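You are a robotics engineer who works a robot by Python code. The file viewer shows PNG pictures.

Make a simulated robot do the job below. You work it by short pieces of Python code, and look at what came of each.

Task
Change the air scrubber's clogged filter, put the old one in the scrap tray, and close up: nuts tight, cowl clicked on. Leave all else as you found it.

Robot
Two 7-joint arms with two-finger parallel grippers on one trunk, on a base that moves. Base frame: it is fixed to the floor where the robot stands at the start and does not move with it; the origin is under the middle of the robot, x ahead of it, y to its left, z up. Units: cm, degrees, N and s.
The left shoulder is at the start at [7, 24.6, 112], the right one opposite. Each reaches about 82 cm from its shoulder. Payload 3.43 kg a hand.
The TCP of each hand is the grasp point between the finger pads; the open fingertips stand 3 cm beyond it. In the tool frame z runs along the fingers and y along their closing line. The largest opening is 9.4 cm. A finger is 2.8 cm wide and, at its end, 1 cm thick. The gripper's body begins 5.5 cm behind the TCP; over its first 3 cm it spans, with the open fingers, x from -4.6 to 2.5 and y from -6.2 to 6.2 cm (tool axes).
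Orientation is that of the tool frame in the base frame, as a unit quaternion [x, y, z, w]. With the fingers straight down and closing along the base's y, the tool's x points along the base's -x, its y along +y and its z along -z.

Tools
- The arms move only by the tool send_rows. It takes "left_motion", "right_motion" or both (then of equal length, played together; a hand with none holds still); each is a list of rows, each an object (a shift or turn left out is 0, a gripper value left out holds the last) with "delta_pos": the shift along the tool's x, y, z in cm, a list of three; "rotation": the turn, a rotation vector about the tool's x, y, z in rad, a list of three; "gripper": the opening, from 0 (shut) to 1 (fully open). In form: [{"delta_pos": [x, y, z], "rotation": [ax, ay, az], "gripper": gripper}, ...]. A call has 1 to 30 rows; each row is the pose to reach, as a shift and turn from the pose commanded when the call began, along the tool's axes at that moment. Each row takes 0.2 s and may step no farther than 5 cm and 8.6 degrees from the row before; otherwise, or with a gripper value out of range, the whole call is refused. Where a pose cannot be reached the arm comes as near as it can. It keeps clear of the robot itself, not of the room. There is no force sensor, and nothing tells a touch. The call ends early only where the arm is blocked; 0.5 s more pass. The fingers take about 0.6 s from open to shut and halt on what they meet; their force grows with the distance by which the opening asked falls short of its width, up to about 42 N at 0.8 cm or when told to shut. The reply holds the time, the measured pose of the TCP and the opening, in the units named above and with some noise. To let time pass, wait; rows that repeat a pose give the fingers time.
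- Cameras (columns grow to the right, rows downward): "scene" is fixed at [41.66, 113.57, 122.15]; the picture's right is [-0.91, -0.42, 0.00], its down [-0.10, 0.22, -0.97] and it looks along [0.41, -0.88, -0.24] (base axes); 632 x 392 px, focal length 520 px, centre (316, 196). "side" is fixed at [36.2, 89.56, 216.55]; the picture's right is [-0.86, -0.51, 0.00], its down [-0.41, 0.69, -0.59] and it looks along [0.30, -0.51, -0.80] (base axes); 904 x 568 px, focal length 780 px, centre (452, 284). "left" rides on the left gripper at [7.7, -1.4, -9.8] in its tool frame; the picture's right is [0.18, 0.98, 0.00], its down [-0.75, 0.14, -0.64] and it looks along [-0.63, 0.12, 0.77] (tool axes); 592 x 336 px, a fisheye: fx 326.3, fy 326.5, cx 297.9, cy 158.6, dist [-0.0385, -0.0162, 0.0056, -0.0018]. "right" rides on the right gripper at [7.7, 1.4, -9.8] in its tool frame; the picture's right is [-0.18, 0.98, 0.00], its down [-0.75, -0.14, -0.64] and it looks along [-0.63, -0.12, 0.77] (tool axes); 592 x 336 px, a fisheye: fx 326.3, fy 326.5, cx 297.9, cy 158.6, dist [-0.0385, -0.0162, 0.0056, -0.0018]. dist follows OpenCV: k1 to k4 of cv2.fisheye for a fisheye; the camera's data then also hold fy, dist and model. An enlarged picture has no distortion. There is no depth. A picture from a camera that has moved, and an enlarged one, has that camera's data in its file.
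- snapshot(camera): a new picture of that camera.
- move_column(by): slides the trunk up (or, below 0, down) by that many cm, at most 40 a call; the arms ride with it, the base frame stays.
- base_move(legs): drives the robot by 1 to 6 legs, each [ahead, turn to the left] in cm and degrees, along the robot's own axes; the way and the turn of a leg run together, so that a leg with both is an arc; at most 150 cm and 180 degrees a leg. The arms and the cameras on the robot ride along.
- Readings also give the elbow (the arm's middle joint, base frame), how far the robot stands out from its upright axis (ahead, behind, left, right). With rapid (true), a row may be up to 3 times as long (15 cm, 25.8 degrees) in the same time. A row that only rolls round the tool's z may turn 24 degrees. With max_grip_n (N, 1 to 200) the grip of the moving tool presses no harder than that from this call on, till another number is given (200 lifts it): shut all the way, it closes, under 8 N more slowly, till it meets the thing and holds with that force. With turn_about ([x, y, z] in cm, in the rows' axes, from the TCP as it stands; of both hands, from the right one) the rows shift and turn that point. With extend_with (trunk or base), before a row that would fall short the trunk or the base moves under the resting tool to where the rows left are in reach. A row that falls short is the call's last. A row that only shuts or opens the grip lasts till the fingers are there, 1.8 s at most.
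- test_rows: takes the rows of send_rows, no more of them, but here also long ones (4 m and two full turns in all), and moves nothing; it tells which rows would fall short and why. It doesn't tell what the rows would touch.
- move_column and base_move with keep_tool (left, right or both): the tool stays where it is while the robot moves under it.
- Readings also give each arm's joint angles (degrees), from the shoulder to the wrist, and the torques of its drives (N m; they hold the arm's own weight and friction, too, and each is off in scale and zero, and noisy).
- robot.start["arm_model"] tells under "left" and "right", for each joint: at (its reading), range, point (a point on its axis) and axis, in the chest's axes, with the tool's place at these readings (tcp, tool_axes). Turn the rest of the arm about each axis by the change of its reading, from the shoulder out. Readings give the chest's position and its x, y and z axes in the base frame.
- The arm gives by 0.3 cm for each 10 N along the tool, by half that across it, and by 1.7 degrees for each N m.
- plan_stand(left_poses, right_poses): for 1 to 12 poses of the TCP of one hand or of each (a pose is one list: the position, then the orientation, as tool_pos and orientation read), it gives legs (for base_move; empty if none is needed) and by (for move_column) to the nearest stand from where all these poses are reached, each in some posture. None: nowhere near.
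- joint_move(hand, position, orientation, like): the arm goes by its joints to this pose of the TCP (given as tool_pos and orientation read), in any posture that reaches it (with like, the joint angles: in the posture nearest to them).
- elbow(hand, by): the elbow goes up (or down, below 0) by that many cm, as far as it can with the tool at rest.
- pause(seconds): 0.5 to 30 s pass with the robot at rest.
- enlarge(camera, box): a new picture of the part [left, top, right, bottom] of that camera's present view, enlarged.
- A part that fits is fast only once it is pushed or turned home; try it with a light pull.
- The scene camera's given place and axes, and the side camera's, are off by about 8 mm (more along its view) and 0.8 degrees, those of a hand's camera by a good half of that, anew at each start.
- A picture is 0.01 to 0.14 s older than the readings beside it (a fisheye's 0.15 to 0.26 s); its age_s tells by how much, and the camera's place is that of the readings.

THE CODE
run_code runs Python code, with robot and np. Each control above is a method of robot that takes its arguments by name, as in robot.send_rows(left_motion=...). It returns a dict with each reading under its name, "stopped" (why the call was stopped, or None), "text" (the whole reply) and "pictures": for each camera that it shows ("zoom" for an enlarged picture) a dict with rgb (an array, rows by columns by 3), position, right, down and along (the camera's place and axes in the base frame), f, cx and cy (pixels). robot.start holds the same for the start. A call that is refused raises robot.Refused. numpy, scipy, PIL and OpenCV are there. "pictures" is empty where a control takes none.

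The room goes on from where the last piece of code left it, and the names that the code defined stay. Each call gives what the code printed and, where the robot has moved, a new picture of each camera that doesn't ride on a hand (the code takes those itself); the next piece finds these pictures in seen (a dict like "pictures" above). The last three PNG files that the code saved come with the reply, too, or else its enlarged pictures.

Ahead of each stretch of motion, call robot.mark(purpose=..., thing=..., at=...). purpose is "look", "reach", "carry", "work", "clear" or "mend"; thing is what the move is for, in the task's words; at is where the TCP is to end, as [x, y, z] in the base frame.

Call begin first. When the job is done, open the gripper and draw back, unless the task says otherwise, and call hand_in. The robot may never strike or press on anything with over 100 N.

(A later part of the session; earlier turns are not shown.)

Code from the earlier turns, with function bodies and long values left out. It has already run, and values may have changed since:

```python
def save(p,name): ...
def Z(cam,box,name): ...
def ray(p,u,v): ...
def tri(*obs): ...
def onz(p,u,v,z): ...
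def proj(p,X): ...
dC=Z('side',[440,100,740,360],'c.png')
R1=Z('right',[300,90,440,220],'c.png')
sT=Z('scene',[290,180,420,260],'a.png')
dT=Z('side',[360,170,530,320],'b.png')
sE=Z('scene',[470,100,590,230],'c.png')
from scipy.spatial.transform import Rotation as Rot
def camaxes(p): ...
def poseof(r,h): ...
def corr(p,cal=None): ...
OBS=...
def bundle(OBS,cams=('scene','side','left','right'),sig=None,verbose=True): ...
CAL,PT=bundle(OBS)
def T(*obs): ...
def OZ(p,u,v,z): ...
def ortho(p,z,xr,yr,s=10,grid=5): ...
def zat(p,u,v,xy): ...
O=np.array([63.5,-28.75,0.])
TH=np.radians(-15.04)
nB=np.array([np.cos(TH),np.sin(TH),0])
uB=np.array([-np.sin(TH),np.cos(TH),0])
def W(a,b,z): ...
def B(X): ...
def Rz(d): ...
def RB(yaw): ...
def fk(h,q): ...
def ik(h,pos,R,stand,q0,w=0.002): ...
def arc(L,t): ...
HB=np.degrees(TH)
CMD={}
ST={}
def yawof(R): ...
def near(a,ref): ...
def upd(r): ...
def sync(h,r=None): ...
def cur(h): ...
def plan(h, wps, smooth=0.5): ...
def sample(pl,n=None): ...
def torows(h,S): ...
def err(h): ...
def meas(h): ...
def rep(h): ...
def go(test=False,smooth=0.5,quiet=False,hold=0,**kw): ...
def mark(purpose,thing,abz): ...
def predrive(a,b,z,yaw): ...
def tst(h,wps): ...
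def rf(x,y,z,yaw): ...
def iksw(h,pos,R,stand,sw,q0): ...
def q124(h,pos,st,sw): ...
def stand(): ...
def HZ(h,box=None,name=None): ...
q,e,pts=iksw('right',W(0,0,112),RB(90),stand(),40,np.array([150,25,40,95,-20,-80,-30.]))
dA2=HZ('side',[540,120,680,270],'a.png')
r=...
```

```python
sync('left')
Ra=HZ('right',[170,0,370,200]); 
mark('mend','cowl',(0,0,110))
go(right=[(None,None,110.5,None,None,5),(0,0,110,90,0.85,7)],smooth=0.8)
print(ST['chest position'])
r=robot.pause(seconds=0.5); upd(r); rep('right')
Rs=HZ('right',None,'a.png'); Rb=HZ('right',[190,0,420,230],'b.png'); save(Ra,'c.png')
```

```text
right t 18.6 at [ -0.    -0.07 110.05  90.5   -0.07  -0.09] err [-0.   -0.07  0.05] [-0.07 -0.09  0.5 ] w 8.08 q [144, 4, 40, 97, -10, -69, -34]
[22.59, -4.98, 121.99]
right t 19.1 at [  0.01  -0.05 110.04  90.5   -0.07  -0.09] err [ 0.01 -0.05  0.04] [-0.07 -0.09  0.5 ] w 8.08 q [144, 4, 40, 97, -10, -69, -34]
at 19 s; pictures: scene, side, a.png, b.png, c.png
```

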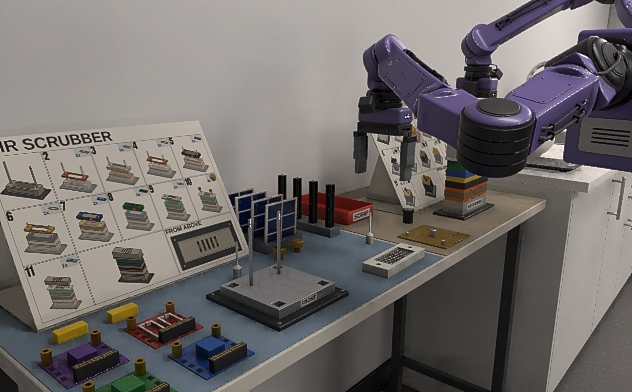

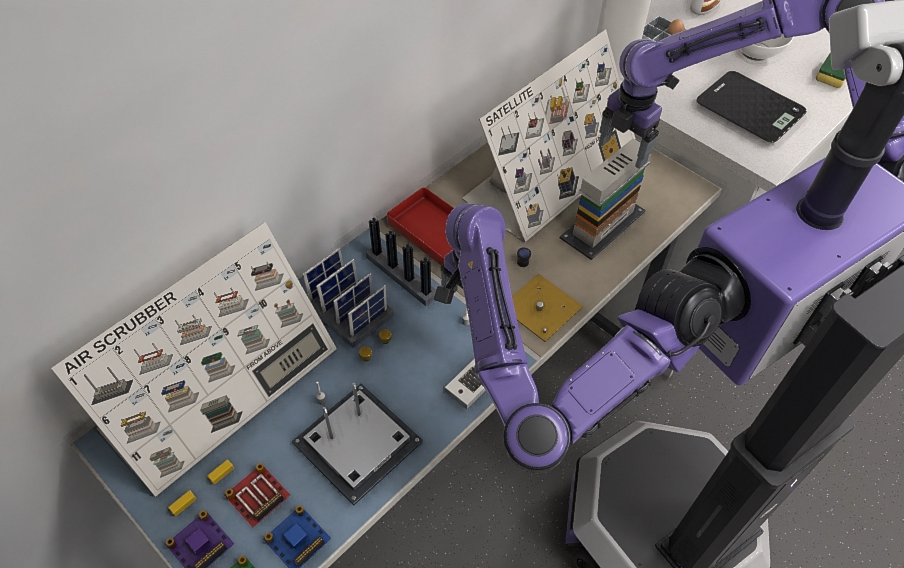

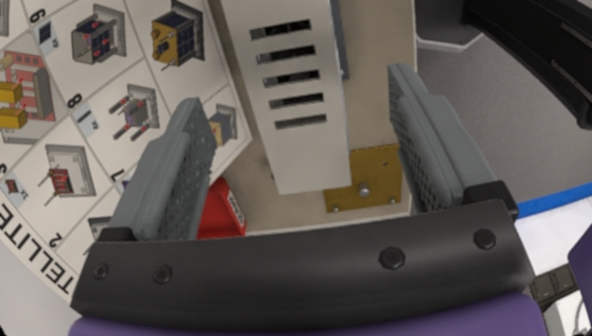

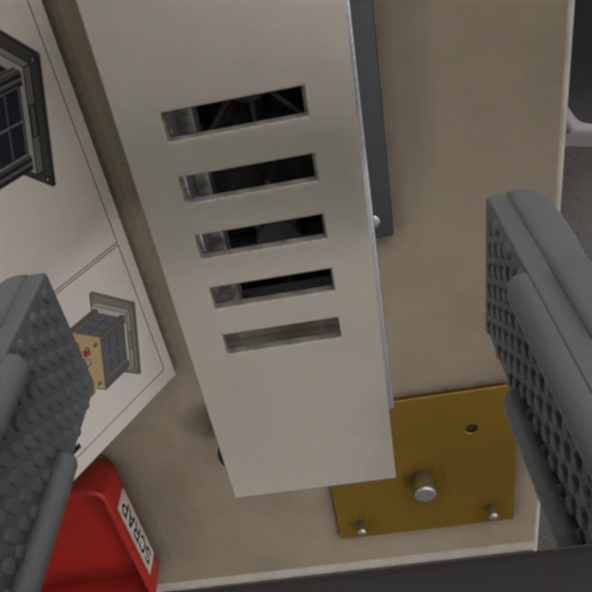

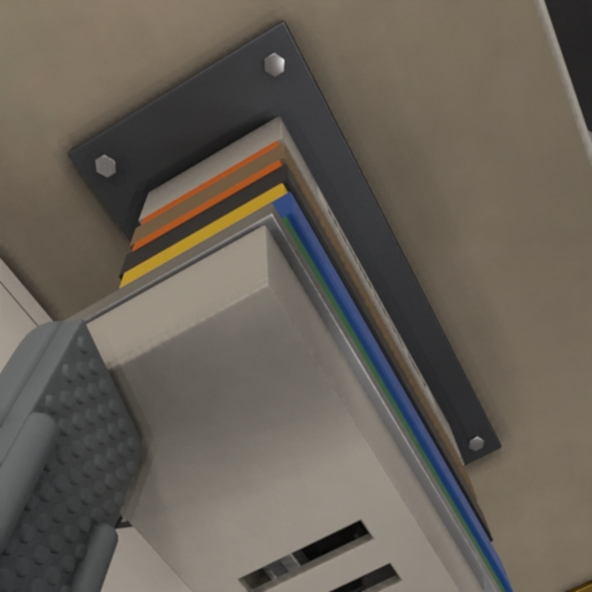

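```python
La=HZ('left',[190,0,390,200],'a.png'); dS=HZ('side',[560,90,710,220],'b.png')
def chk(p,names):
    for n in names: print(n,proj(corr(p),PT[n])[0].round(1))
chk(Ra,['boltFR','boltFL','cowlFR','blueFR']); chk(Rb,['holeA','peg','pin1','pin2','gcorner','cowlBL','cowlFL','boltFL']); chk(La,['holeA','holeB','peg','pin1','pin2','gcorner','f3','f4','fh2','ant','matc'])
Lb=HZ('left',[190,100,350,240],'c.png');chk(Lb,['holeA','holeB','peg','pin1','pin2','gcorner'])
```

```text
boltFR [286.5  69.5]
boltFL [480.7 447.1]
cowlFR [292.2 287.7]
blueFR [305.7 215. ]
holeA [473.5 434. ]
peg [427.4 500.1]
pin1 [496.  522.4]
pin2 [363.9 538.9]
gcorner [514.4 523.3]
cowlBL [248.9 501.9]
cowlFL [409.8 483. ]
boltFL [378.1 228.4]
holeA [134.8 558.5]
holeB [266.2 576.5]
peg [205.3 534.9]
pin1 [109.4 449.4]
pin2 [316.3 480.4]
gcorner [ 78.9 401.4]
f3 [108.8 274.2]
f4 [262.7 294.6]
fh2 [188.1 252.6]
ant [487.4 399.1]
matc [ 37.8 295.3]
holeA [150.3 363.7]
holeB [328.6 388.2]
peg [246.  331.8]
pin1 [116.  215.8]
pin2 [396.5 257.8]
gcorner [ 74.6 150.6]
at 19 s; pictures: a.png, b.png, c.png
```

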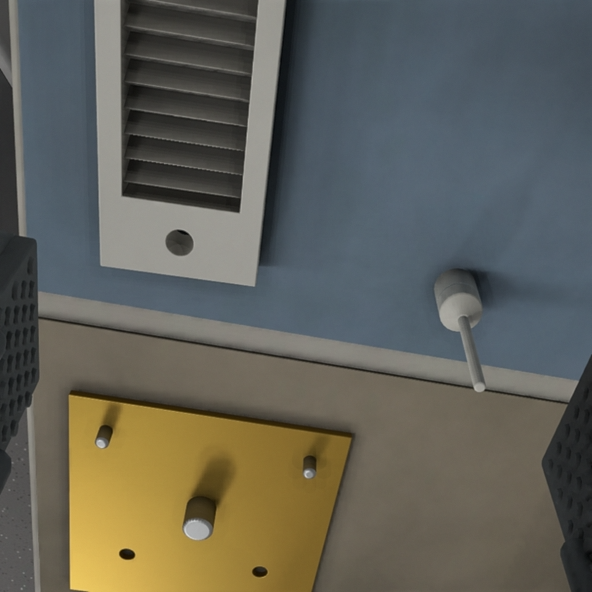

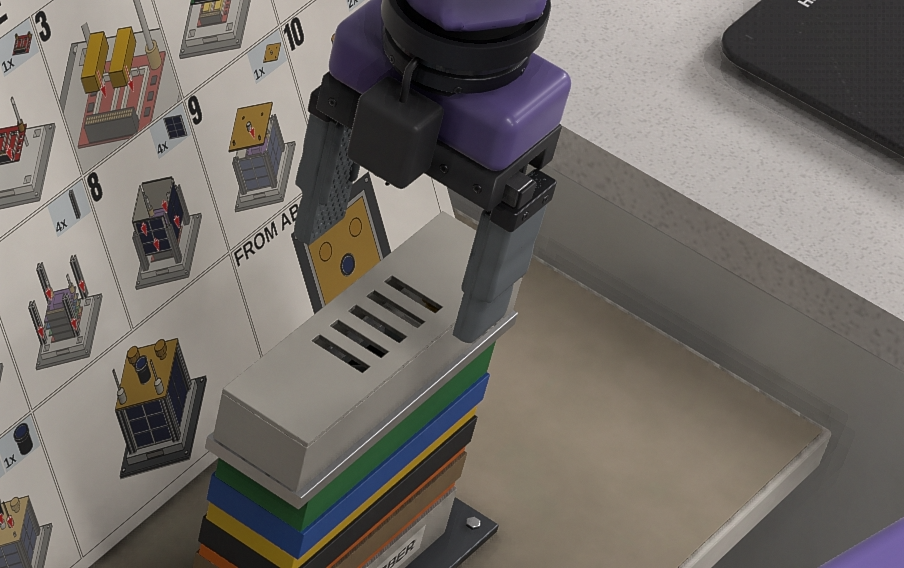

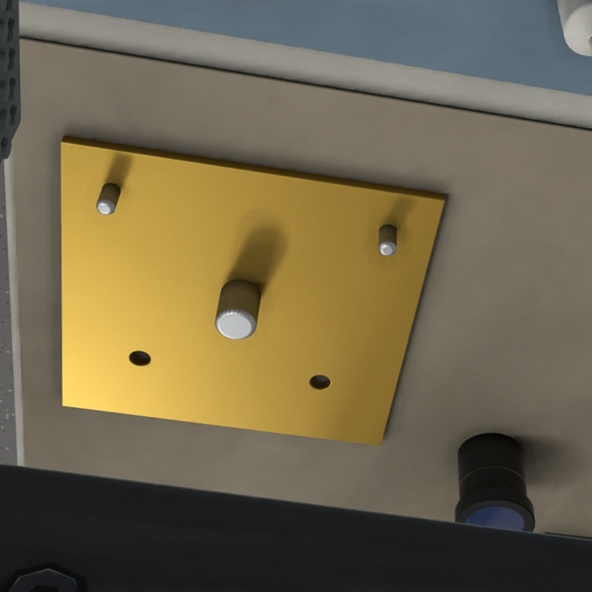

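```python
add={'boltFR':[(Ra,274,64),(dA2,565,340)],'boltFL':[(Ra,476,443)],'cowlFR':[(Ra,270,287)],'blueFR':[(Ra,289,214)],
'holeA':[(Rb,472,428),(La,127,554),(Lb,140,358)],'holeB':[(La,260,572),(Lb,320,382)],'peg':[(Rb,425,494),(La,198,530),(Lb,235,325)],
'pin1':[(Rb,494,516),(La,101,443),(Lb,105,208)],'pin2':[(Rb,362,532),(La,309,474),(Lb,388,250)],'gcorner':[(La,69,396),(Lb,62,143)],
'cowlBL':[(Rb,235,497)],'cowlFL':[(Rb,396,478)],'f3':[(La,100,266)],'f4':[(La,255,286)],'fh2':[(La,180,243)],'ant':[(La,480,388)]}
for k,v in add.items(): OBS[k]=OBS[k]+v
OBS['boltBR']=[(R1,178,373),(Ra,105,166)]
CAL,PT=bundle(OBS)
for n in ['cowlBL','cowlFL','cowlFR','blueFL','blueFR','blackFL','blackFR','baseFL','baseFR','boltFL','boltBL','boltFR','boltBR','fh1','fh2','f1','f2','f3','f4']: print(n,B(PT[n]).round(2))
```

```text
scene [-0.913 -0.207  0.225] [-0.364  0.616  0.872]
side [-0.11   0.438  0.472] [-0.822  0.296 -0.209]
left [ 0.254  0.054 -0.156] [ 0.502  0.1   -0.946]
right [-0.484  0.004  0.205] [ 0.059 -0.383 -0.374]
holeA [61.79 -3.16 85.58] [0.5, 0.6, 0.1, 1.0, 0.4, 0.2]
holeB [68.19 -4.77 85.59] [0.4, 0.2, 1.0, 0.3, 0.5]
peg [65.93 -0.28 87.11] [1.0, 0.2, 0.0, 0.7, 0.2, 0.9]
pin1 [62.44  4.41 86.51] [0.7, 1.0, 0.5, 0.6, 0.5, 0.4]
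pin2 [71.19  2.22 86.53] [0.9, 0.8, 0.4, 1.2, 0.8, 0.5]
gcorner [61.31  6.27 85.54] [1.8, 2.7, 0.6, 0.8, 0.2]
boltFL [ 62.64 -18.94  86.05] [0.5, 0.2, 0.9, 0.4]
boltBL [ 69.44 -20.64  86.03] [0.2, 0.2, 0.2]
boltFR [ 58.29 -36.39  86.05] [0.1, 0.1, 0.5, 0.5, 0.4]
f1 [72.84 26.3  87.01] [0.2, 0.2]
f2 [67.43 27.38 86.97] [0.1, 0.2]
f3 [64.4  12.69 86.98] [0.0, 0.4, 0.3]
f4 [69.85 11.61 87.02] [0.7, 0.6, 0.9, 0.5]
fh1 [69.92 25.51 86.94] [0.2, 0.3]
fh2 [67.39 13.36 86.96] [0.5, 0.1, 0.4]
f2b [67.43 27.28 85.26] [0.1, 0.1]
cowlBL [ 68.39 -20.89 103.97] [0.4, 1.4, 0.4]
cowlFL [ 63.56 -19.58 103.99] [0.5, 0.4, 0.2]
cowlFR [ 59.38 -36.03 104.19] [1.4, 1.2, 0.8]
blueFL [ 63.12 -20.66  97.36] [0.3, 0.3, 0.2]
blueFR [ 59.46 -35.1   97.43] [1.2, 0.5, 0.5, 0.4]
blackFL [ 63.09 -20.69  94.36] [0.5, 0.6, 0.5]
blackFR [ 59.44 -35.09  94.45] [0.7, 0.4, 0.5]
baseFL [ 63.08 -20.62  89.28] [1.2, 0.4, 1.2]
baseFR [ 59.45 -35.07  89.32] [2.0, 0.5, 0.6]
ant [77.36 10.16 92.15] [0.5, 0.3, 0.3]
matc [60.81 11.08 85.1 ] [0.6, 1.2, 0.4]
boltBR [ 65.14 -38.08  85.95] [0.2, 0.2]
cowlBL [  2.68   8.86 103.97]
cowlFL [ -2.32   8.87 103.99]
cowlFR [ -2.09  -8.1  104.19]
blueFL [-2.47  7.71 97.36]
blueFR [-2.25 -7.18 97.43]
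blackFL [-2.49  7.68 94.36]
blackFR [-2.28 -7.18 94.45]
baseFL [-2.52  7.74 89.28]
baseFR [-2.27 -7.15 89.32]
boltFL [-3.38  9.25 86.05]
boltBL [ 3.63  9.38 86.03]
boltFR [-3.05 -8.73 86.05]
boltBR [ 4.01 -8.59 85.95]
fh1 [-7.88 54.06 86.94]
fh2 [-7.17 41.68 86.96]
f1 [-5.26 55.58 87.01]
f2 [-10.77  55.23  86.97]
f3 [-9.89 40.25 86.98]
f4 [-4.34 40.63 87.02]
at 19 s; pictures: none, as the robot has not moved
```

```python
def reframe(da,db,dth):
    global O,TH,nB,uB,HB
    O=O+da*nB+db*uB; TH=TH+np.radians(dth); HB=np.degrees(TH)
    nB=np.array([np.cos(TH),np.sin(TH),0]); uB=np.array([-np.sin(TH),np.cos(TH),0])
    for h in CMD: CMD[h]['yaw']=near(yawof(CMD[h]['R'])-HB,CMD[h]['yaw'])
reframe(0.30,0.33,0.94); sync('right'); print(O,HB)
mark('reach','cowl',(0,0,104.4))
go(right=[(0,0,107.5,90,0.75,6),(0,0,104.4,90,0.75,5)],smooth=0.6)
Rc=HZ('right',None,'a.png')
def grip(h,g,n=1,**kw):
    r=robot.send_rows(**{h+'_motion':[dict(gripper=float(g))]*n},**kw); upd(r); CMD[h]['g']=g
    if r['stopped']: print('STOPPED',r['stopped'])
    rep(h); print('   tq',ST[h+'_joint torques']); return r
print('   tq',ST['right_joint torques'])
grip('right',0,n=2,max_grip_n=40)
HZ('right',None,'b.png'); HZ('side',[560,110,690,230],'c.png');
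```

```text
[ 63.875 -28.509   0.   ] -14.1
right t 21.2 at [ -0.07   0.18 104.28  89.72  -0.02   0.16] err [-0.07  0.18 -0.12] [-0.02  0.16 -0.28] w 7.09 q [138, 0, 37, 97, -15, -61, -35]
   tq [14.89, 5.38, 3.82, -4.17, -0.17, 0.06, 0.09]
right t 22.0 at [ -0.06   0.21 104.43  89.72  -0.09   0.07] err [-0.06  0.21  0.03] [-0.09  0.07 -0.28] w 4.96 q [138, 1, 37, 98, -15, -61, -35]
   tq [14.0, 4.66, 4.31, -2.77, 0.2, -0.05, 0.11]
at 22 s; pictures: scene, side, a.png, b.png, c.png
```

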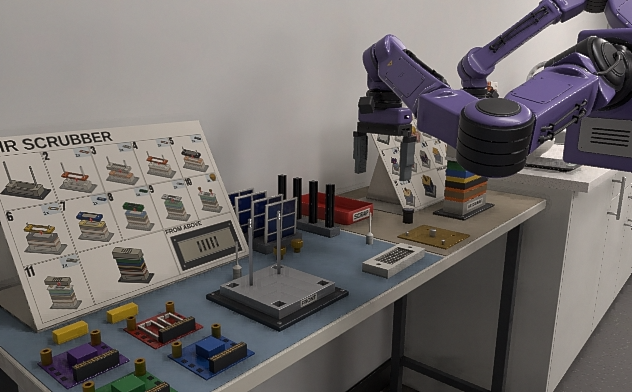

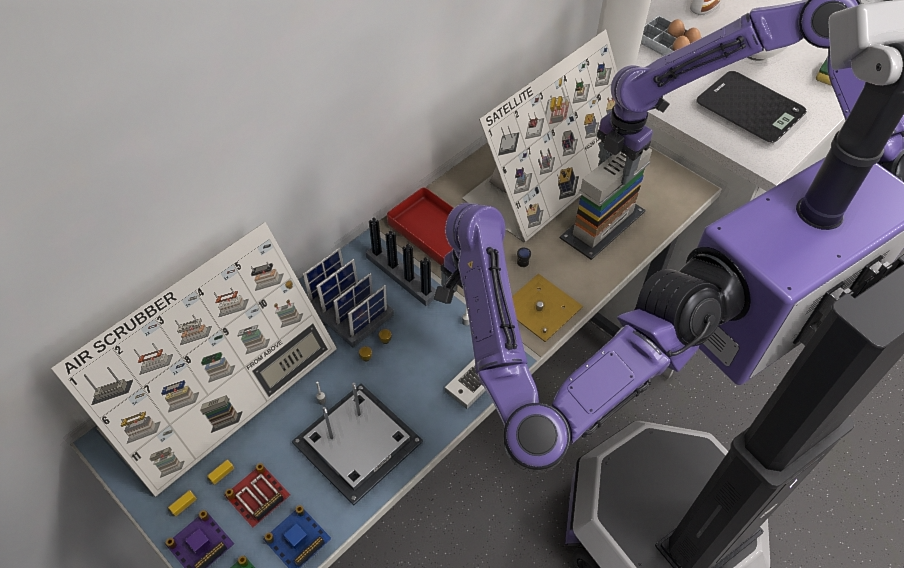

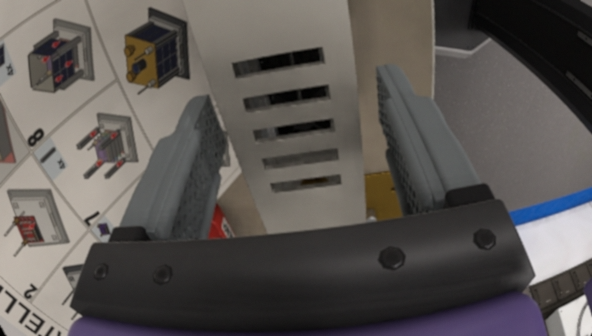

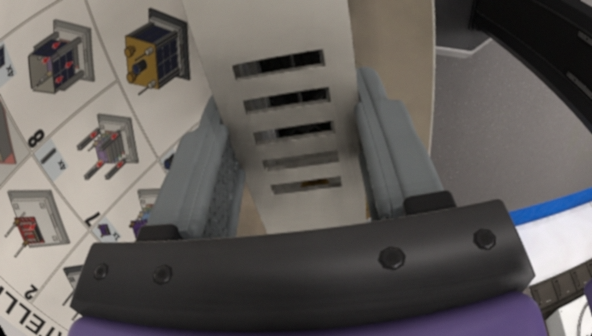

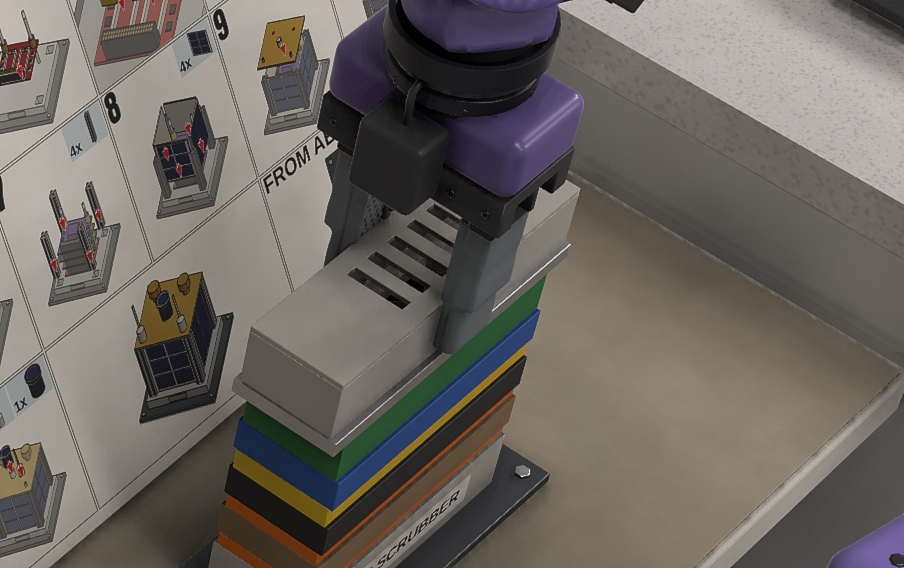

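```python
GR={}; GR['cowl']=dict(meas=meas('right'),cmd=cur('right'))
Rcowl0=HZ('right',[200,0,400,230])
mark('work','cowl',(0,0,109.5))
go(right=[(None,None,106.2,None,None,1.5)]); print('   tq',ST['right_joint torques'])
if err('right')[0][2]>-0.4:
    go(right=[(None,None,109.5,None,None,4)])
HZ('right',None,'b.png'); HZ('side',[560,110,690,230],'c.png');
```

```text
right t 24.1 at [ -0.18   0.1  106.22  89.72  -0.09   0.07] err [-0.18  0.1   0.02] [-0.09  0.07 -0.28] w 5.0 q [140, 1, 38, 97, -13, -63, -35]
   tq [13.86, 4.58, 4.11, -4.95, -0.07, -0.1, 0.08]
right t 25.8 at [ -0.11   0.12 109.42  89.72  -0.09   0.07] err [-0.11  0.12 -0.08] [-0.09  0.07 -0.28] w 5.0 q [143, 3, 39, 96, -10, -69, -34]
at 26 s; pictures: scene, side, b.png, c.png
```

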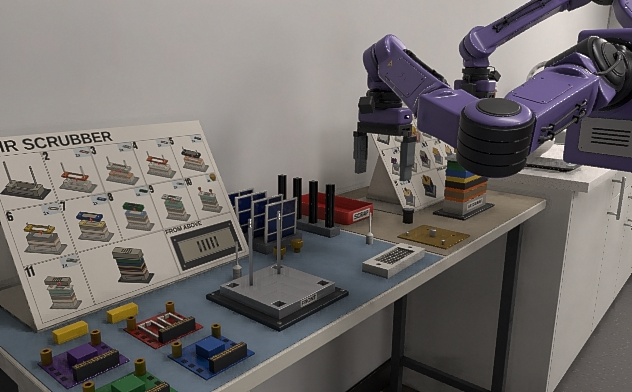

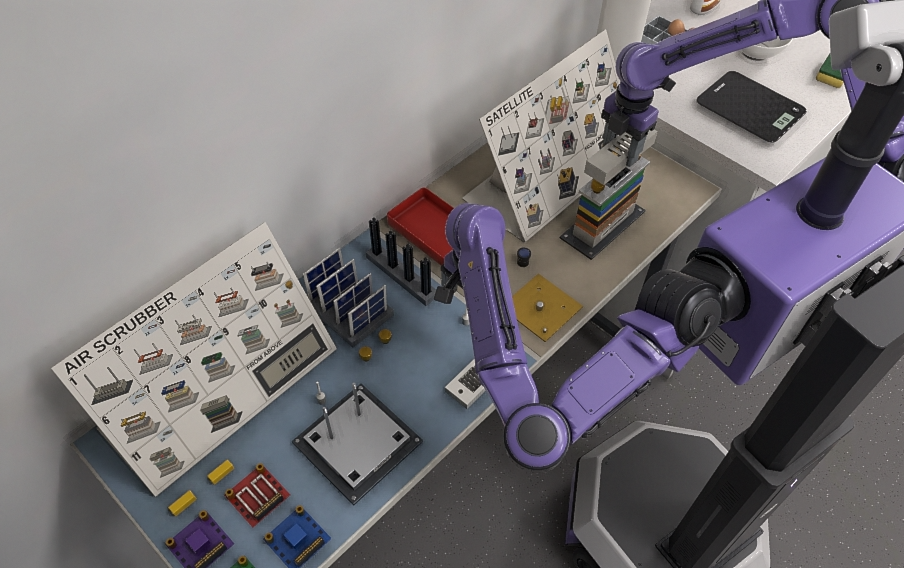

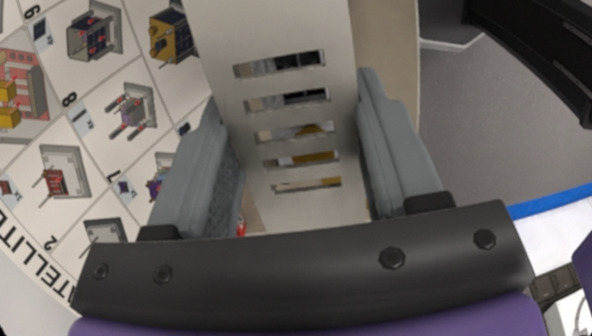

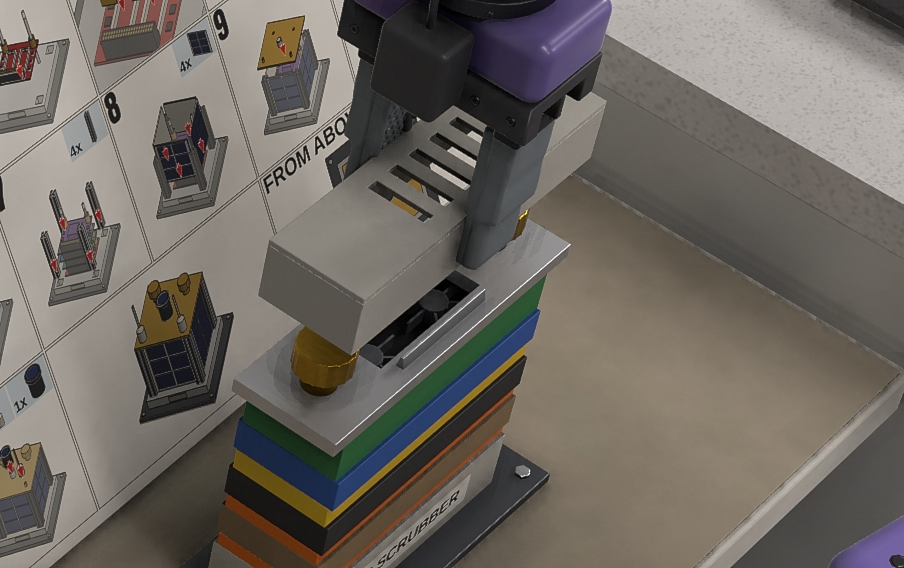

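```python
print('table corner',B(T((sE,372,299),(dC,739,195))[0]),'poster foot',B(OZ(dT,754,271,85.1)))
PK={'cowl':(3.5,-19.2)}
wp=[(3.5,-19.2,109.5,90,None,14),(3.5,-19.2,91,90,None,14),(3.5,-19.2,89.3,90,None,4)]
r=go(test=True,right=wp)
if 'every row' in r['text']:
    mark('carry','cowl',(3.5,-19.2,88.8))
    go(right=wp,smooth=0.6); print('   tq',ST['right_joint torques'])
    go(right=[(None,None,88.65,None,None,1.5)],smooth=0.3); print('   tq',ST['right_joint torques'])
HZ('right',None,'b.png'); dN=HZ('side',[560,110,720,230],'c.png');
```

```text
table corner [-12.905 -28.4    85.35 ] poster foot [ 9.349 15.999 85.1  ]
19 rows; every row is in reach
right t 29.9 at [  3.34 -18.93  89.22  89.72  -0.09   0.07] err [-0.16  0.27 -0.08] [-0.09  0.07 -0.28] w 5.0 q [116, 17, 24, 86, -34, -49, -56]
   tq [17.41, 0.07, 4.56, -3.01, -0.16, 0.08, 0.12]
right t 30.8 at [  3.32 -19.11  88.72  89.72  -0.09   0.07] err [-0.18  0.09  0.07] [-0.09  0.07 -0.28] w 5.0 q [115, 17, 24, 86, -34, -48, -56]
   tq [14.94, -0.24, 4.09, -2.27, -0.06, 0.16, 0.12]
at 31 s; pictures: scene, side, b.png, c.png
```

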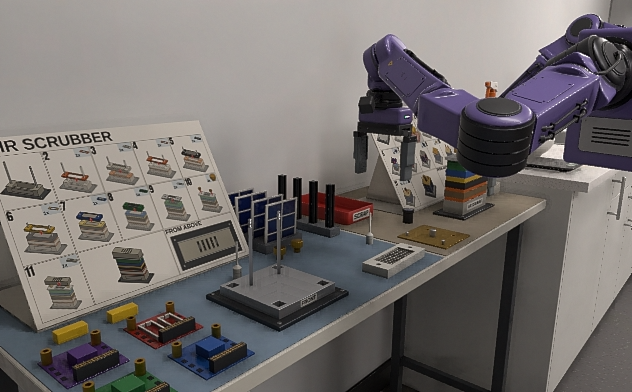

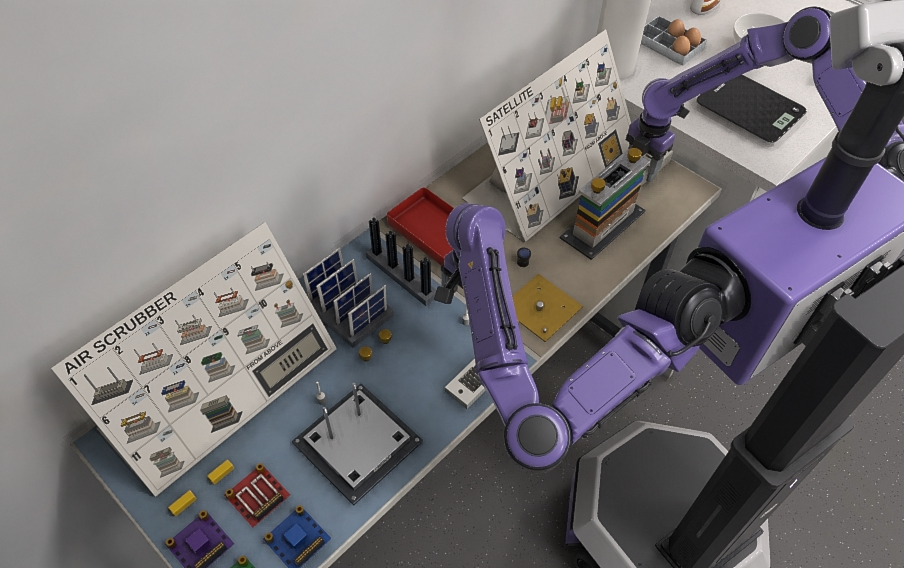

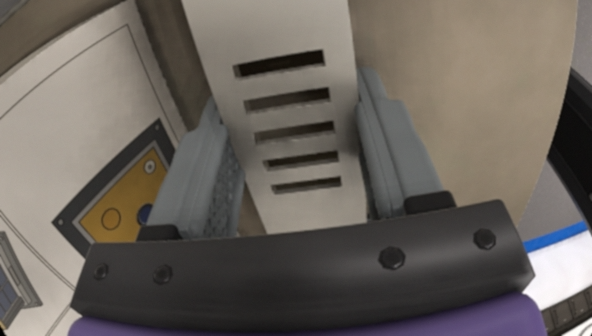

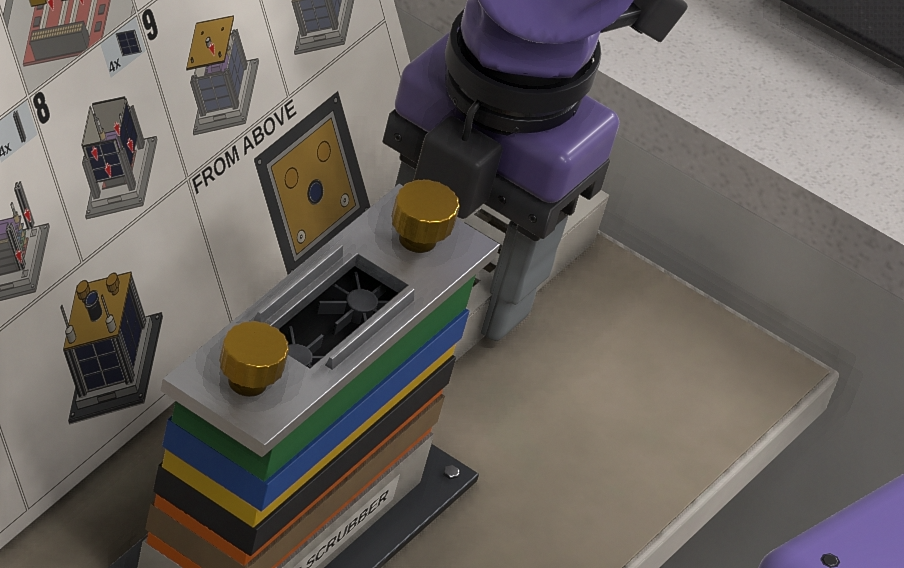

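```python
PK['cowl']=dict(meas=meas('right'),cmd=cur('right'))
for uv in [(426,199),(254,341)]: print([B(OZ(dN,*uv,z)).round(2) for z in (103.3,103.5,103.7)])
print('nut dia',66/dN['f']*((W(0,6.2,103.5)-dN['position'])@dN['along']))
for uv in [(163,381),(266,446),(499,245)]: print('plate',B(OZ(dN,*uv,100.8)).round(2))
# satellite nut for its proportions
X=OZ(sT,34,352,85.2); k=((X-sT['position'])@sT['along'])/sT['f']; print('sat nut: head dia',56*k,'neck',32*k,'height',[zat(sT,34,v,corr(sT)['position'][:2]+(X[:2]-corr(sT)['position'][:2])) for v in (294,324,349)])
wp=[(None,None,93,90,None,9),(3,-17,108,10,0.6,12,42),(0,-6.2,108.5,-100,0.55,12,42)]
r=go(test=True,right=wp)
if 'every row' in r['text']:
    mark('clear','cowl',(3.5,-19.2,93)); grip('right',0.76)
    mark('reach','right nut',(0,-6.2,105))
    go(right=wp,smooth=0.6)
HZ('right',None,'b.png'); Rn1=HZ('right',[220,40,380,200],'a.png'); HZ('side',[560,110,720,230],'c.png');
```

```text
[array([  0.14,  -6.15, 103.3 ]), array([  0.05,  -5.95, 103.5 ]), array([ -0.05,  -5.76, 103.7 ])]
[array([  0.15,   6.23, 103.3 ]), array([  0.06,   6.41, 103.5 ]), array([ -0.04,   6.59, 103.7 ])]
nut dia 2.8085043098785425
plate [  2.7    8.72 100.8 ]
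plate [ -2.85   8.6  100.8 ]
plate [ -2.73  -8.57 100.8 ]
sat nut: head dia 2.3975413542037236 neck 1.3700236309735563 height [np.float64(87.82), np.float64(86.47), np.float64(85.34)]
28 rows; every row is in reach
right t 31.6 at [  3.32 -19.09  88.61  89.72  -0.09   0.07] err [-0.18  0.11 -0.04] [-0.09  0.07 -0.28] w 7.17 q [115, 17, 24, 86, -34, -48, -56]
   tq [17.89, 0.62, 4.54, -2.65, -0.12, 0.0, 0.11]
right t 37.7 at [  -0.1    -6.09  108.48 -100.3    -0.16   -0.01] err [-0.1   0.11 -0.02] [-0.16 -0.01 -0.3 ] w 5.18 q [153, -10, 18, 100, 16, -60, 125]
at 38 s; pictures: scene, side, b.png, a.png, c.png
```

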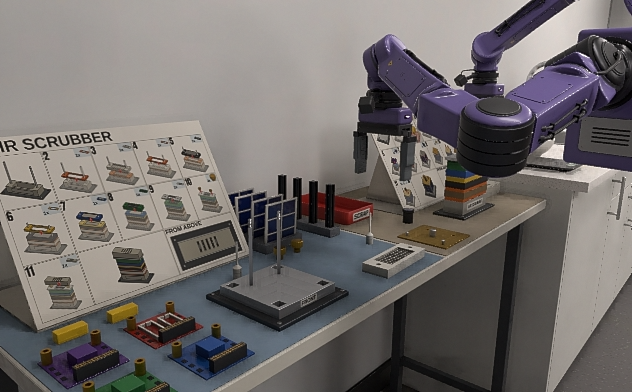

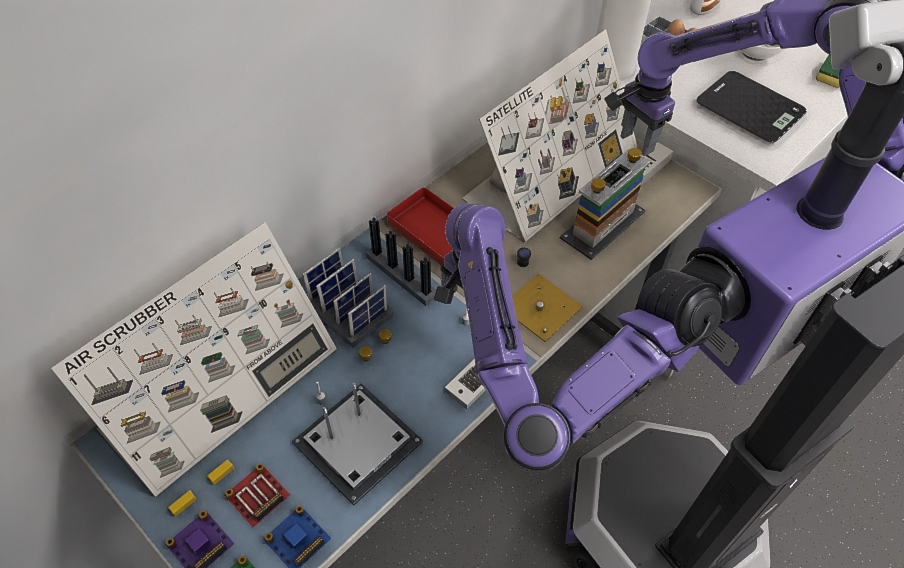

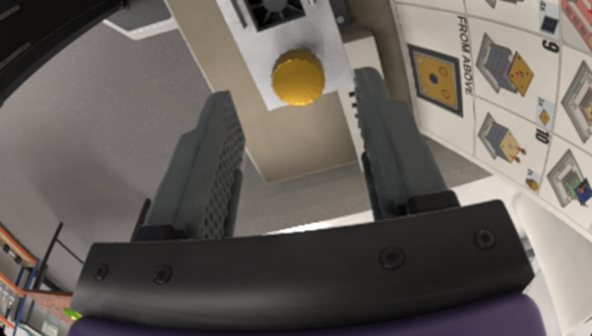

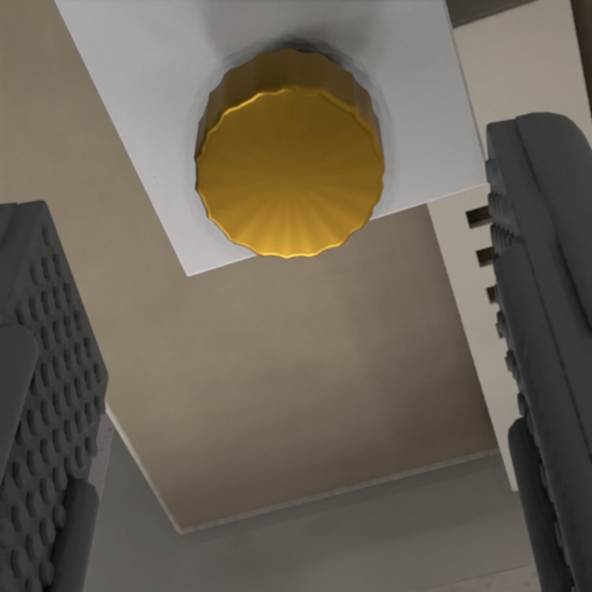

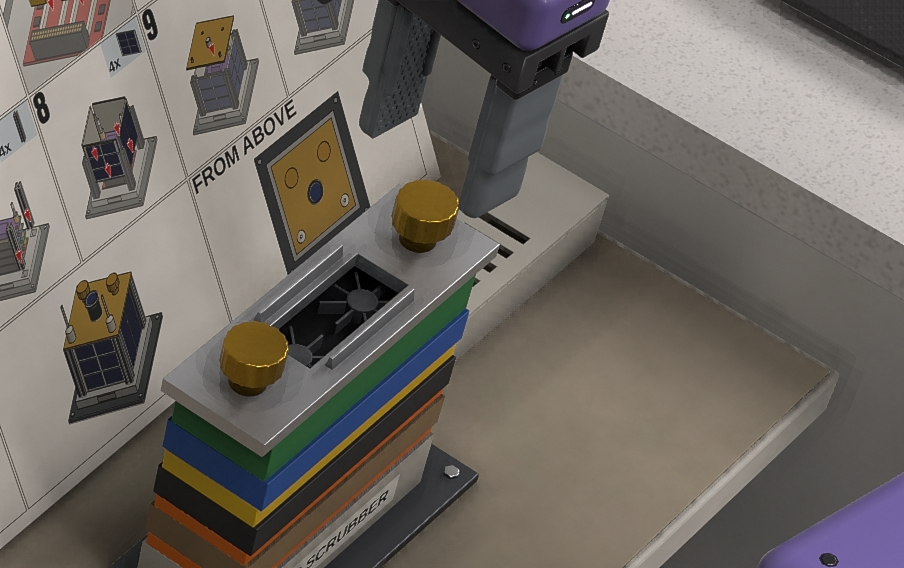

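```python
X,e=T((Rn1,290.5,172.5),(dN,426,199)); print(B(X),e)
for z in (103.2,103.3,103.4): print(B(OZ(Rn1,290.5,172.5,z)))
print('plate corners',B(OZ(Rn1,187,276,100.75)),B(T((Rn1,187,276),(dN,499,245))[0]))
print('cowl corner',B(OZ(Rn1,513,491,88.3)), 'table corner',B(OZ(Rn1,181,533,85.05)))
print('dia',189/Rn1['f']*((X-corr(Rn1)['position'])@corr(Rn1)['along']))
sync('right')
def rollrows(h,deg,g=None,vmax=22.,dz=0.):
    # rows that only roll round the tool's z; deg>0 is counter-clockwise from above
    ramp=[0.3,0.65]; n=max(1,int(np.ceil(abs(deg)/vmax+4-2*sum(ramp))))
    w=np.ones(n)
    if n>=4: w[:2]=ramp; w[-2:]=ramp[::-1]
    a=np.cumsum(w)/w.sum()
    return [dict(delta_pos=[0,0,float(-dz*k)],rotation=[0,0,float(-np.radians(deg*k))]) for k in a]
r=robot.test_rows(right_motion=[dict(delta_pos=[0,0,3.5],rotation=[0,0,float(np.radians(38))])]+[dict(delta_pos=[0,0,3.5],rotation=[0,0,float(np.radians(38-k))]) for k in range(15,346,15)]); print(r['text'])
```

```text
[  0.094  -6.102 103.38 ] [0.03, 0.03]
[  0.041  -6.218 103.2  ]
[  0.06   -6.172 103.3  ]
[  0.079  -6.126 103.4  ]
plate corners [ -2.845  -8.644 100.75 ] [ -2.782  -8.525 100.89 ]
cowl corner [  0.565 -27.966  88.3  ] table corner [-13.148 -28.626  85.05 ]
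dia 2.6846730873055074
every row is in reach
at 38 s; pictures: scene, side
```

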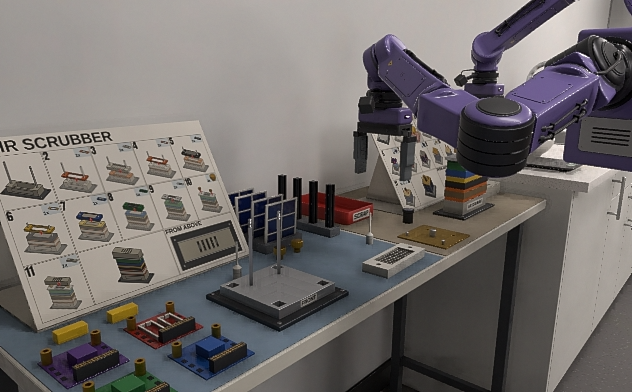

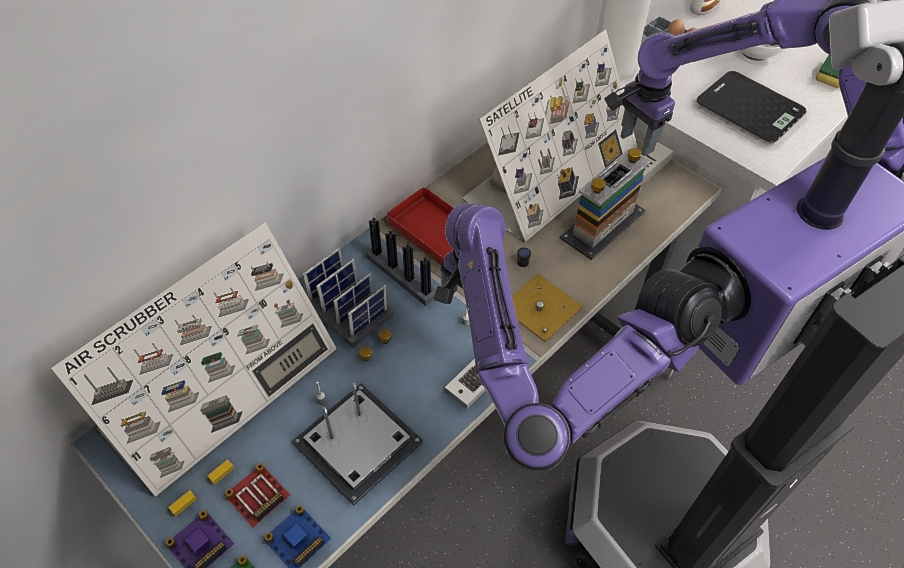

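```python
ROD={'R':np.array([0.07,-6.15]),'L':np.array([0.07,6.23])}
def roll(h,deg,dz=0.,vmax=22.,pre=None,post=None,**kw):
    rows=rollrows(h,deg,vmax=vmax,dz=dz); c=CMD[h]
    if pre is not None: rows=[dict(gripper=float(pre))]+rows; c['g']=pre
    if post is not None: rows=rows+[dict(rows[-1],gripper=float(post))]; c['g']=post
    r=robot.send_rows(**{h+'_motion':rows},**kw); upd(r)
    c['p']=c['p']-dz*c['R'][:,2]; c['R']=c['R']@Rz(-deg); c['yaw']+=deg
    if r['stopped']: print('STOPPED',r['stopped'])
    if 'out of reach' in r['text']: print(r['text'])
    rep(h); print('   tq',ST[h+'_joint torques']); return r
mark('reach','right nut',(*ROD['R'],104.8))
go(right=[(*ROD['R'],104.8,-135,0.48,4)],smooth=0.6)
grip('right',0,n=1,max_grip_n=40)
N0=HZ('right',[220,60,380,220],'a.png')
mark('work','right nut',(*ROD['R'],104.8))
roll('right',135,vmax=15)
N1=HZ('right',[220,60,380,220],'b.png'); HZ('side',[560,110,720,230],'c.png');
```

```text
right t 39.7 at [   0.09   -6.1   104.89 -135.05    0.16   -0.04] err [0.02 0.05 0.09] [ 0.16 -0.04 -0.05] w 4.53 q [150, -16, 14, 101, 23, -55, 152]
right t 40.3 at [   0.13   -6.12  104.9  -135.05    0.06   -0.1 ] err [0.06 0.03 0.1 ] [ 0.06 -0.1  -0.05] w 2.63 q [150, -16, 14, 101, 23, -55, 152]
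   tq [13.17, 6.06, -0.61, -3.53, -0.11, -0.27, 0.02]
right t 43.3 at [ -0.19  -6.4  104.86   0.43  -0.03   0.23] err [-0.26 -0.25  0.06] [-0.03  0.23  0.43] w 2.63 q [138, 12, 36, 101, -22, -64, 53]
   tq [14.56, 2.47, 6.64, -6.42, -0.28, 1.71, 0.05]
at 43 s; pictures: scene, side, a.png, b.png, c.png
```

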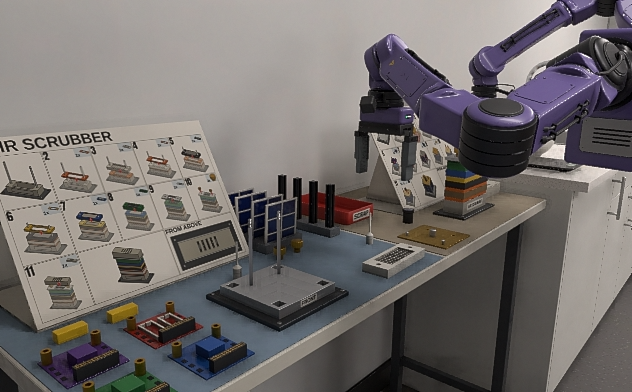

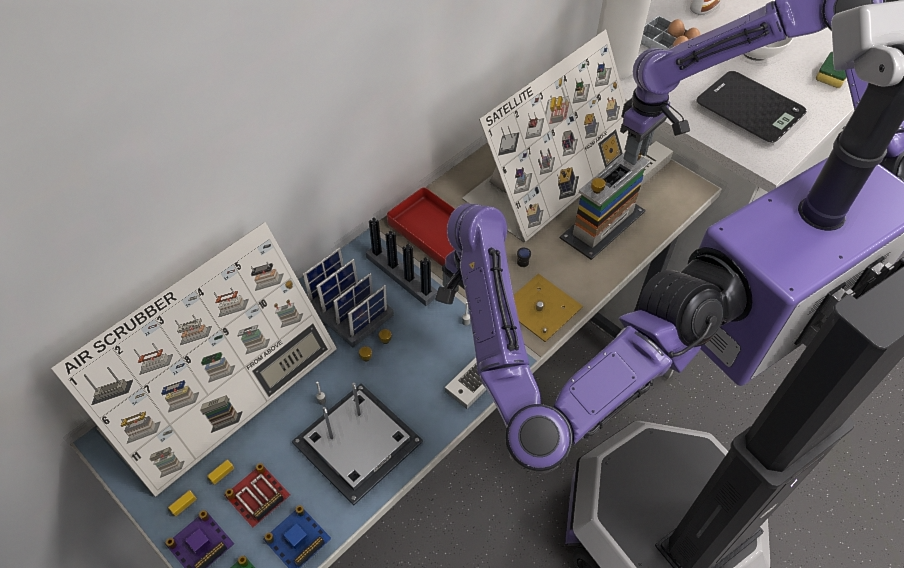

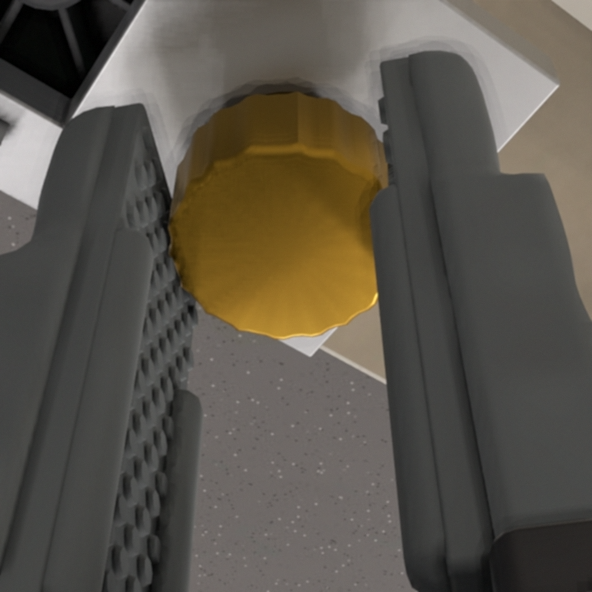

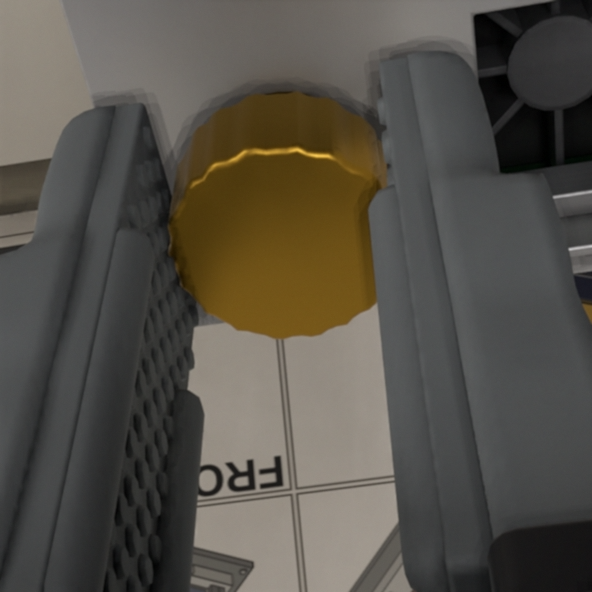

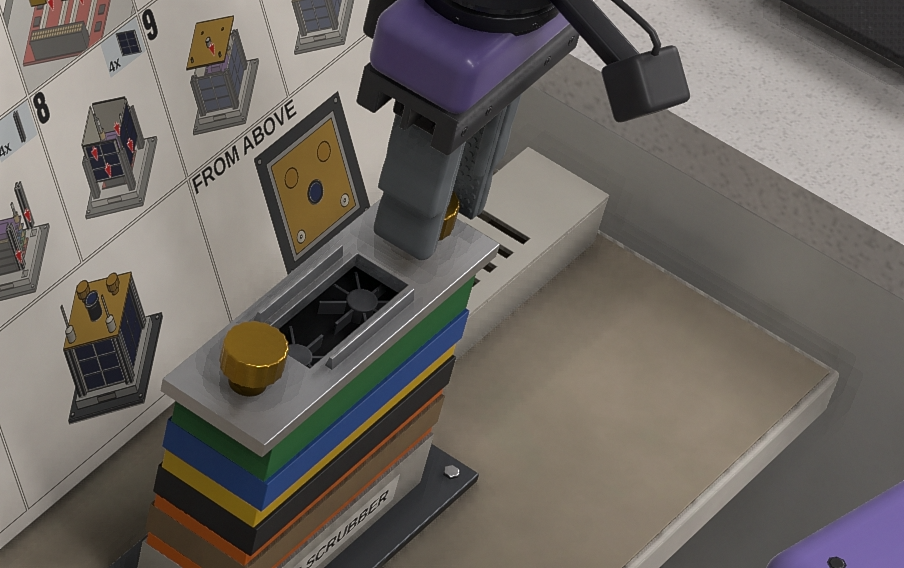

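```python
def intool(p,X): return p['Rt'].T@(np.array(X)-p['tcp'])
def goldtop(p):
    im=np.asarray(p['rgb']).astype(float); return im
for p,uv in [(N0,(281,243)),(N1,(281,243))]:
    for z in (103.25,103.35,103.45):
        X=onz(corr(p),*uv,z); print(B(X),intool(p,X))
print(B(OZ(N0,312,357,100.75)),B(OZ(N0,559,85,100.75)))
for kw in ({},{'turn_about':[-0.2,0.05,0]}):
    rows=rollrows('right',185,dz=0.1 if not kw else 0)
    try: print(robot.test_rows(right_motion=rows,**kw)['text'])
    except Exception as e: print('ERR',e)
```

```text
[  0.011  -6.168 103.25 ] [-0.119 -0.054  1.65 ]
[  0.067  -6.13  103.35 ] [-0.052 -0.041  1.55 ]
[  0.122  -6.092 103.45 ] [ 0.014 -0.029  1.45 ]
[  0.005  -6.391 103.25 ] [-0.203  0.008  1.609]
[ -0.062  -6.379 103.35 ] [-0.136  0.021  1.509]
[ -0.128  -6.367 103.45 ] [-0.07   0.034  1.41 ]
[ -2.848  -8.717 100.75 ] [  2.69   -8.677 100.75 ]
every row is in reach
every row is in reach
at 43 s; pictures: scene, side
```

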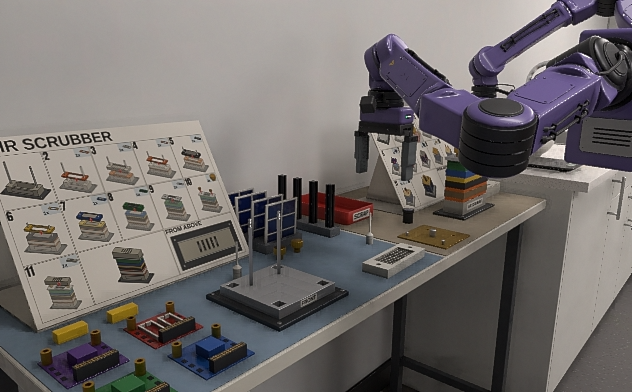

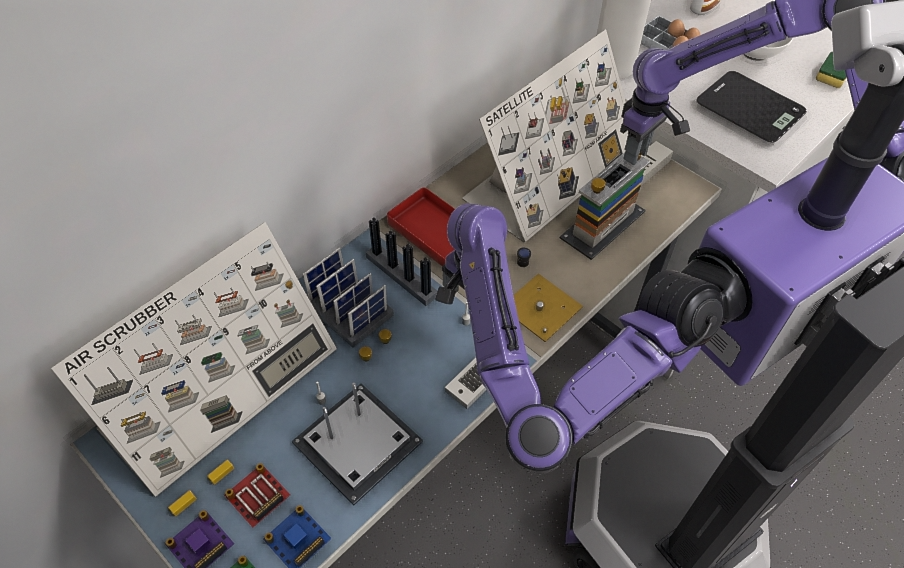

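```python
def roll(h,deg,shift=(0,0,0),vmax=22.,pre=None,post=None,lead=0.,**kw):
    c=CMD[h]; d=c['R'].T@(shift[0]*nB+shift[1]*uB+np.array([0,0,shift[2]]))
    rows=rollrows(h,deg,vmax=vmax,dz=lead)
    for q in rows: q['delta_pos']=[float(v) for v in np.array(q['delta_pos'])+d]
    if np.linalg.norm(d)>0: rows=[dict(delta_pos=[float(v) for v in d])]+rows
    if pre is not None: rows=[dict(gripper=float(pre))]+rows
    if post is not None: rows=rows+[dict(rows[-1],gripper=float(post))]
    r=robot.send_rows(**{h+'_motion':rows},**kw); upd(r)
    if pre is not None: c['g']=pre
    if post is not None: c['g']=post
    c['p']=c['p']+c['R']@np.array(rows[-1]['delta_pos']); c['R']=c['R']@Rz(-deg); c['yaw']+=deg
    if r['stopped']: print('STOPPED',r['stopped'])
    if 'out of reach' in r['text']: print(r['text'])
    rep(h); print('   tq',ST[h+'_joint torques']); return r
try:
    roll('right',200,shift=(-0.05,-0.15,0.05),vmax=18,lead=0.15)
except robot.Refused as e:
    print('refused',e); roll('right',200,shift=(-0.05,-0.15,0.2),vmax=18)
N2=HZ('right',[220,60,380,220],'b.png'); HZ('side',[560,110,720,230],'c.png');
```

```text
right t 46.9 at [  0.14  -6.29 104.92 200.06   0.1   -0.33] err [ 0.12  0.01 -0.08] [ 0.1  -0.33  0.06] w 2.63 q [106, 33, 74, 101, -49, -97, -118]
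   tq [14.53, 2.03, 8.42, 0.4, 0.32, -0.36, 0.08]
at 47 s; pictures: scene, side, b.png, c.png
```

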